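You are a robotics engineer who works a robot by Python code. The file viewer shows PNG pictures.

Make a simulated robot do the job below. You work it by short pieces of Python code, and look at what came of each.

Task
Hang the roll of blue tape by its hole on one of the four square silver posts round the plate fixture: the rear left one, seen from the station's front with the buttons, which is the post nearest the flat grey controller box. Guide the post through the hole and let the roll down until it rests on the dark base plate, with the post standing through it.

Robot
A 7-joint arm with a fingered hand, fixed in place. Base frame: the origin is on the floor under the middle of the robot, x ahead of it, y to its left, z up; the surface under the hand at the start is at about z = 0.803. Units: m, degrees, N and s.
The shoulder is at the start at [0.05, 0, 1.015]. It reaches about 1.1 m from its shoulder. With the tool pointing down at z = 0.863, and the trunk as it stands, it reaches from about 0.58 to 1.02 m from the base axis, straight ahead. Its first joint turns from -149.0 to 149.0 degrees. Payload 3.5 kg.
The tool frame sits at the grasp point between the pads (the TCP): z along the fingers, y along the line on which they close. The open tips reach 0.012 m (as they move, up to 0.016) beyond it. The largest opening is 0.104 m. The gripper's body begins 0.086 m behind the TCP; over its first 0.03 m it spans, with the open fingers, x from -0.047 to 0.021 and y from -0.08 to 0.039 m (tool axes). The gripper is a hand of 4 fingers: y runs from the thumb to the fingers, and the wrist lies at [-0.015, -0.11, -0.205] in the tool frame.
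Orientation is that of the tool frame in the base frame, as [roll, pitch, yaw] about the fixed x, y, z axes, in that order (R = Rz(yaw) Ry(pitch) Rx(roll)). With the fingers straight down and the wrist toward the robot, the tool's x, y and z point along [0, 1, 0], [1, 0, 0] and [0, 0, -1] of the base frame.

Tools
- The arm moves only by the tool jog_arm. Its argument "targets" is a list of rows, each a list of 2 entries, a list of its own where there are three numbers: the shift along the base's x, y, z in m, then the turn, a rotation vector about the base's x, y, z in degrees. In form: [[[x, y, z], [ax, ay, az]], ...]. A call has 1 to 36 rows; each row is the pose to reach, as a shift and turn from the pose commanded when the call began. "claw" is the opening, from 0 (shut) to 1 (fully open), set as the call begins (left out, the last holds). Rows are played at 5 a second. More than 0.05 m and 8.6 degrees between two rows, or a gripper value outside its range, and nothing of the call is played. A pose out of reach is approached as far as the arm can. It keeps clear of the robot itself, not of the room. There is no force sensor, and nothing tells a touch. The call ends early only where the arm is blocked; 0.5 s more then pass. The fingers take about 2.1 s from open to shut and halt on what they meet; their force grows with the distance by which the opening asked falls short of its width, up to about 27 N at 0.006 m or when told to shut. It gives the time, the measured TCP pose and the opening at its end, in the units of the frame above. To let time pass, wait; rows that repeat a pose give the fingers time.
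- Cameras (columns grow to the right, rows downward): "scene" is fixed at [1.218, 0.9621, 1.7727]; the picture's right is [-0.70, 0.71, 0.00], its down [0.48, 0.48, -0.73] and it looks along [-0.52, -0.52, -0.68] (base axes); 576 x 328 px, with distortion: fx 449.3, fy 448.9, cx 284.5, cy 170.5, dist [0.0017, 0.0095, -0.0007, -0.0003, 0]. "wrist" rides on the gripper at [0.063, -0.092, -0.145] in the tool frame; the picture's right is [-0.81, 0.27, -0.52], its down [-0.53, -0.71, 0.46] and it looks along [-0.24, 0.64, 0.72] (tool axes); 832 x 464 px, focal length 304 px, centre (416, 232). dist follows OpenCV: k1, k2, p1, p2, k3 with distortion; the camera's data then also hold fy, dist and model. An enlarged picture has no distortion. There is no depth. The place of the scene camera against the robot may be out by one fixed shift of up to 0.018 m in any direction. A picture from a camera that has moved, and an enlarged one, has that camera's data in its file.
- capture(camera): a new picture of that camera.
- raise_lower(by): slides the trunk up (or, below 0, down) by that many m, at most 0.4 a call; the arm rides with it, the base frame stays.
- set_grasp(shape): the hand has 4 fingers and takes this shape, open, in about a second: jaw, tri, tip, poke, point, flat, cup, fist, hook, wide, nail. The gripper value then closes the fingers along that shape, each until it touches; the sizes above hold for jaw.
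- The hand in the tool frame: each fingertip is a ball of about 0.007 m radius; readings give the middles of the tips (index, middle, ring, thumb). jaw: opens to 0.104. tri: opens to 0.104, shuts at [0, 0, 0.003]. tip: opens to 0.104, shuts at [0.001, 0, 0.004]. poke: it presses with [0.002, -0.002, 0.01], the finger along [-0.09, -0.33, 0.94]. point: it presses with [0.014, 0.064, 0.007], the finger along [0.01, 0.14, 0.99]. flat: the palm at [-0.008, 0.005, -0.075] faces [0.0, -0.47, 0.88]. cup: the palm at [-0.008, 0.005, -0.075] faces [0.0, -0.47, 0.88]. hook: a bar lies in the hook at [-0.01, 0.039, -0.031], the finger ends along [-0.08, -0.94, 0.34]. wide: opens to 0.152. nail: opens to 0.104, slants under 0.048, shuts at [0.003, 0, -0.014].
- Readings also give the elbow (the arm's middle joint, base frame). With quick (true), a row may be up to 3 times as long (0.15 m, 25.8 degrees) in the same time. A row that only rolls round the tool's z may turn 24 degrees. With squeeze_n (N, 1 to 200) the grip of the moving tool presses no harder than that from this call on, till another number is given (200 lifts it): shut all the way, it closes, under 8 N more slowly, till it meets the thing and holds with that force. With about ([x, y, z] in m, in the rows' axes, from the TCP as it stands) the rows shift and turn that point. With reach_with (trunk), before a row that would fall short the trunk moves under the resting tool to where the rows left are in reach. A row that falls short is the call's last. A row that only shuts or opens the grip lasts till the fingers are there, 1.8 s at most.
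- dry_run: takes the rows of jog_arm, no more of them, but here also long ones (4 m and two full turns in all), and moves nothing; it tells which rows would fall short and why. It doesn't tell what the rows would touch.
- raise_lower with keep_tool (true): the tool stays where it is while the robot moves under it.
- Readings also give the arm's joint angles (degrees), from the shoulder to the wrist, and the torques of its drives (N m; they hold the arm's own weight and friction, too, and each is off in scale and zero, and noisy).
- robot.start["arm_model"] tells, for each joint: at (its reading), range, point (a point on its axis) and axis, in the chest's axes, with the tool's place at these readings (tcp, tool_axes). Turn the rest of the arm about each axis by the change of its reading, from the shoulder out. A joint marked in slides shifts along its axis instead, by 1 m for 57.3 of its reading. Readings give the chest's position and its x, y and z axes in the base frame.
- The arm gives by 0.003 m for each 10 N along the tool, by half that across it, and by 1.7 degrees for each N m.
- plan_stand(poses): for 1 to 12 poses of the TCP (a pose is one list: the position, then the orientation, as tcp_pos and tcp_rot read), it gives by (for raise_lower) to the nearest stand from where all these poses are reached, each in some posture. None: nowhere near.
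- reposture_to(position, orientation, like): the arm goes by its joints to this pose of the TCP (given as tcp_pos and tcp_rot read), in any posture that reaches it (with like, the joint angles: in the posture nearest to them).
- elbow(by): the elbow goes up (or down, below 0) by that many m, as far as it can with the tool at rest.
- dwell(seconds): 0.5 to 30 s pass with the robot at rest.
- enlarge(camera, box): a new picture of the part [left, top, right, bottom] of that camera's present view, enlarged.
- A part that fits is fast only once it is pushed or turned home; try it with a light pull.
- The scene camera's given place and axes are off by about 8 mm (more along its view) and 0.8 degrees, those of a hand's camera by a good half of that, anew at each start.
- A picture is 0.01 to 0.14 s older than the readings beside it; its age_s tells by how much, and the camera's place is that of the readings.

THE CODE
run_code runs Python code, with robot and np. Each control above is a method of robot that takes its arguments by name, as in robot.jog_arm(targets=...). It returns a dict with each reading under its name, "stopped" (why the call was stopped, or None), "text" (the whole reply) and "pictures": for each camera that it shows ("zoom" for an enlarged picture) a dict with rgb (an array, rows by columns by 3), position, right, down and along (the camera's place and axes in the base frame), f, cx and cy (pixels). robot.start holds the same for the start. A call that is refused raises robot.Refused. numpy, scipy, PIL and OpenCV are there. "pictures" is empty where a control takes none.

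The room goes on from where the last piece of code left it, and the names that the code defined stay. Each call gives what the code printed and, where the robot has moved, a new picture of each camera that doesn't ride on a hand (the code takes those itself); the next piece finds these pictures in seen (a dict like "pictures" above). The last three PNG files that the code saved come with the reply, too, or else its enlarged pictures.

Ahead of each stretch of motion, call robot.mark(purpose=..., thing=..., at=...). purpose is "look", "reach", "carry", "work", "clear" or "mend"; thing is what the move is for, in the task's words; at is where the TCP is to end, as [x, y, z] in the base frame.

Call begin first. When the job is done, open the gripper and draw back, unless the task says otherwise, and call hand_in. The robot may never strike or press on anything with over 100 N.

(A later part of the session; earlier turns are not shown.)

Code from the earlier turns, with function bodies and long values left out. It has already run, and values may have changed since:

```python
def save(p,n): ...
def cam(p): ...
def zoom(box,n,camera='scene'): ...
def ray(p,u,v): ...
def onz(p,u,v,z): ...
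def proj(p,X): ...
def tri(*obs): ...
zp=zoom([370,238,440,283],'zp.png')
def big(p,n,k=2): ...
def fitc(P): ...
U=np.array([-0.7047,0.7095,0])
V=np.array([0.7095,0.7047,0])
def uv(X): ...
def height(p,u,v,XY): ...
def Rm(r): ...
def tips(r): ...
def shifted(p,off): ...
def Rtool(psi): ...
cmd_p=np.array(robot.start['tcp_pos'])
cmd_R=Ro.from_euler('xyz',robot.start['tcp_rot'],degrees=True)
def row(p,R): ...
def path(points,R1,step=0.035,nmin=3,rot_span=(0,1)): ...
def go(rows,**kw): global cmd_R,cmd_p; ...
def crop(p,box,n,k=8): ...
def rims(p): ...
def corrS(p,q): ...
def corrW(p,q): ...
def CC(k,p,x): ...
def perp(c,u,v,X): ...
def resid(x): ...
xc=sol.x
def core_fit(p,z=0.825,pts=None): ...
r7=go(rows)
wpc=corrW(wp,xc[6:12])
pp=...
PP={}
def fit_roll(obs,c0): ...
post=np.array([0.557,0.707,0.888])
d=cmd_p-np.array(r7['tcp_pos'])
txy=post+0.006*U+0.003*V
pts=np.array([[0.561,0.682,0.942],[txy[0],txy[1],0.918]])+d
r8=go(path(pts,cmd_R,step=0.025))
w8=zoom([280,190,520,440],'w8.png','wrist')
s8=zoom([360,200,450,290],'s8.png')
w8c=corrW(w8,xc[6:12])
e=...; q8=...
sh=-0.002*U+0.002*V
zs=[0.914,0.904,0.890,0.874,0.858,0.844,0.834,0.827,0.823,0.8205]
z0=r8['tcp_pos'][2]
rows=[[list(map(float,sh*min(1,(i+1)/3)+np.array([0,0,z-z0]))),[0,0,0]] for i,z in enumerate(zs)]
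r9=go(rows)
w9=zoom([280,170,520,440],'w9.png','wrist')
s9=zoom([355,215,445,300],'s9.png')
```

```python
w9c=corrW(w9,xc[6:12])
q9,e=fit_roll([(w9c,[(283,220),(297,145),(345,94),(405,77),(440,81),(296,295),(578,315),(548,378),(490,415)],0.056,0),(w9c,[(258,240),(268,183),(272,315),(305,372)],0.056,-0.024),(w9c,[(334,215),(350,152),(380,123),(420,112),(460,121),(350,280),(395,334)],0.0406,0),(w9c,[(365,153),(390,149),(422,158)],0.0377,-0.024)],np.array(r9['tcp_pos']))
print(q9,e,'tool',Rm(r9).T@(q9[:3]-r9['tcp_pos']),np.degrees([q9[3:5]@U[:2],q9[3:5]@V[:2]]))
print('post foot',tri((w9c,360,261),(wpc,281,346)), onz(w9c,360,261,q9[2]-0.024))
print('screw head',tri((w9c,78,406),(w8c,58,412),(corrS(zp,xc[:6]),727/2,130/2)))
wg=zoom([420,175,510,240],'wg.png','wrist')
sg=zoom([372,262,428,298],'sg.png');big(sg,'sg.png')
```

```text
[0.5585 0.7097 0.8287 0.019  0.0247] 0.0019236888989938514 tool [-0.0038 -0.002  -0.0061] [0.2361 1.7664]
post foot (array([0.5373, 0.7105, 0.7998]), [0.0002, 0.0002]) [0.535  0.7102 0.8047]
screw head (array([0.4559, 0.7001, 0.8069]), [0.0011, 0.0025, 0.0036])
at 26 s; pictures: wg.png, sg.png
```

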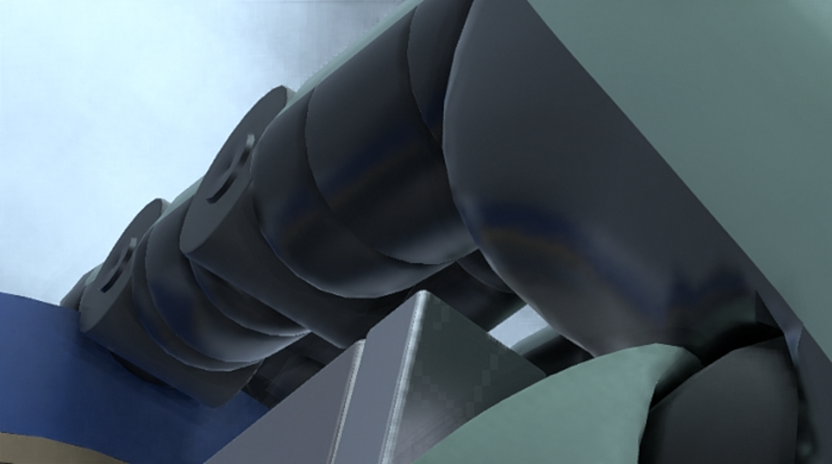

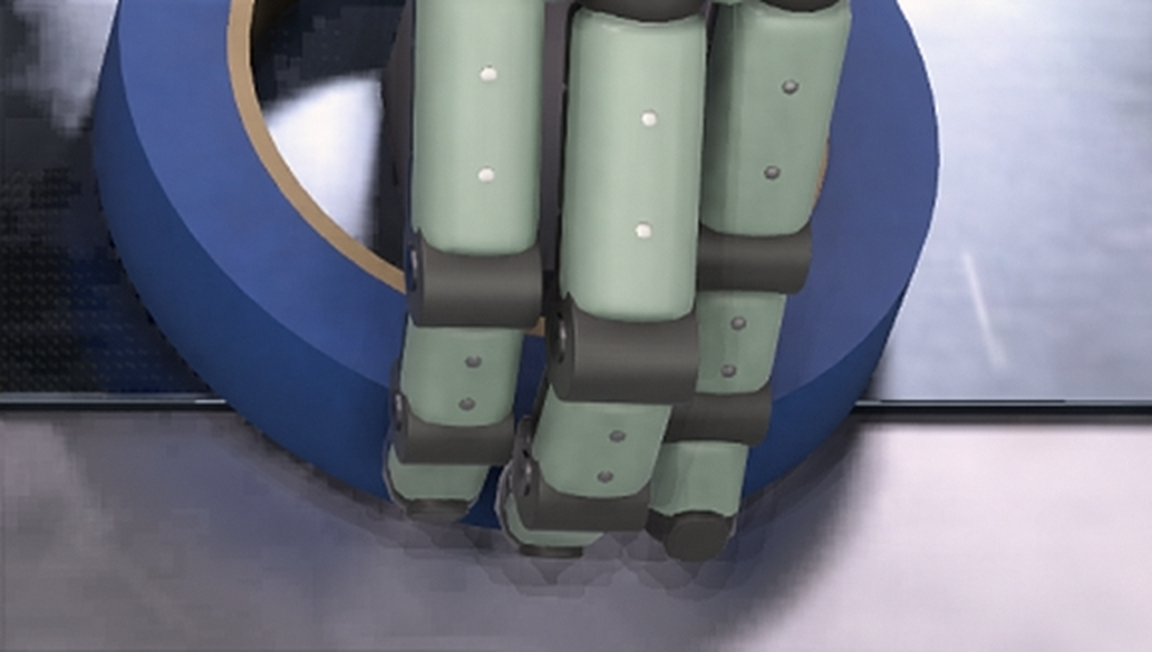

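```python
robot.mark(purpose='clear',thing='roll of blue tape',at=[0.525,0.665,0.975])
r10=go([[[0,0,0],[0,0,0]]],claw=0.9)
assert r10['grip_width']>0.125
p0=cmd_p.copy()
rows=path([p0+[0,0,0.05],p0+[-0.003,-0.005,0.105],p0+[-0.031,-0.048,0.155]],cmd_R,step=0.03)
print(np.array([r[0] for r in rows]))
r11=go(rows)
w11=robot.capture(camera='wrist')['pictures']['wrist'];save(w11,'w11.png')
s11=zoom([355,235,445,300],'s11.png');big(s11,'s11.png')
```

```text
clock: 27.2
tcp_pos: [0.5554, 0.7138, 0.819]
tcp_rot: [179.8, -0.2, 134.9]
grip_width: 0.1391
shape: wide
fingertips: [[0.0059, 0.0753, -0.0077], [-0.0107, 0.0761, -0.0072], [-0.0267, 0.0763, -0.0096], [0.0005, -0.077, -0.0088]]
joint angles: [-54.9, 90.8, 10.7, 10.0, -7.3, -54.2, 12.5]
joint torques: [-0.2, 21.95, 0.01, -1.45, -0.12, 0.94, -0.18]
elbow: [0.4309, 0.5375, 1.0243]
joints allow a turn about the tool's z of: [80.0, -80.0]
trunk travel left (down, up): [-0.5, 0.21]
chest position: [0.0004, 0.0008, 1.0141]
chest axes: [[1.0, 0.0, 0.0005], [0.0, 1.0, -0.0014], [-0.0005, 0.0014, 1.0]]
cmd [0.5559 0.7135 0.8192] stopped None
[[-0.     -0.      0.0065]
 [-0.0001 -0.0001  0.0301]
 [ 0.0001  0.0001  0.0598]
 [-0.0007 -0.0013  0.0894]
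 [-0.006  -0.0096  0.1151]
 [-0.0167 -0.0261  0.136 ]
 [-0.0278 -0.0431  0.151 ]
 [-0.031  -0.048   0.155 ]]
clock: 29.3
tcp_pos: [0.5261, 0.6674, 0.9749]
tcp_rot: [179.8, -0.2, 134.9]
grip_width: 0.1394
shape: wide
fingertips: [[0.0059, 0.0753, -0.0077], [-0.0107, 0.0761, -0.0072], [-0.0267, 0.0763, -0.0096], [0.0004, -0.0765, -0.0095]]
joint angles: [-54.6, 103.1, 9.6, 9.0, -6.2, -66.3, 10.4]
joint torques: [-0.8, 20.38, 10.05, 3.12, -0.22, 0.85, -0.14]
elbow: [0.4017, 0.4947, 1.1575]
joints allow a turn about the tool's z of: [100.0, -80.0]
trunk travel left (down, up): [-0.5, 0.21]
chest position: [0.0004, 0.0007, 1.0141]
chest axes: [[1.0, 0.0, 0.0005], [0.0, 1.0, -0.0013], [-0.0005, 0.0013, 1.0]]
cmd [0.5249 0.6655 0.9742] stopped None
at 29 s; pictures: scene, w11.png, s11.png
```

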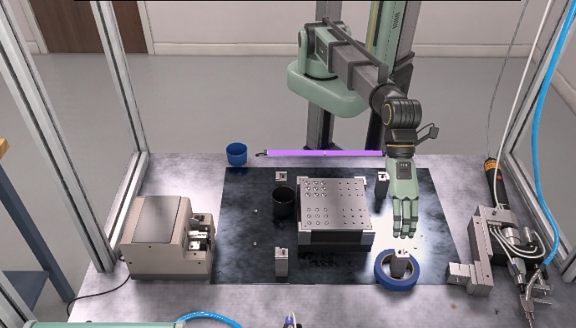

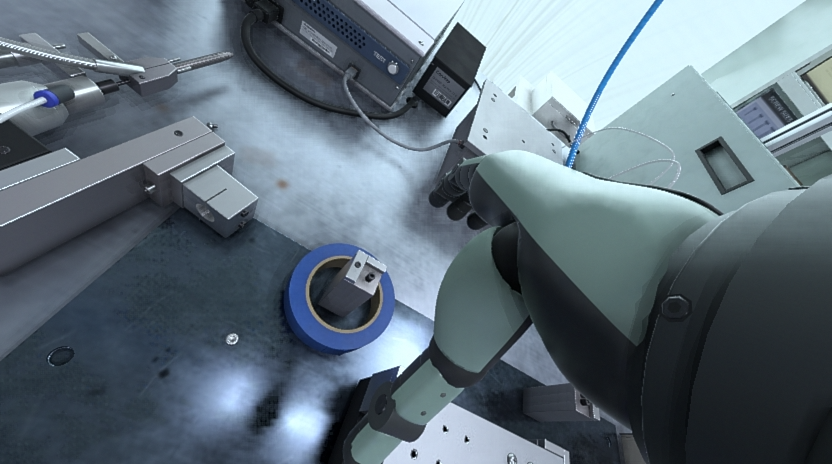

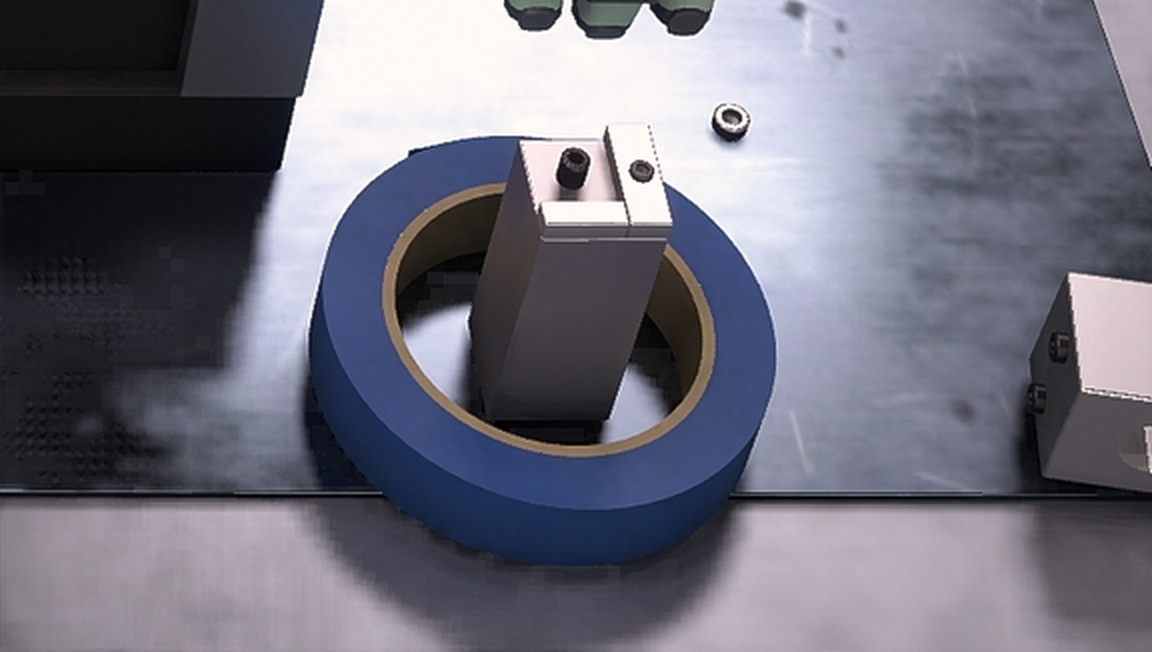

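Request:
hand_in()

```text
Handed in.
```

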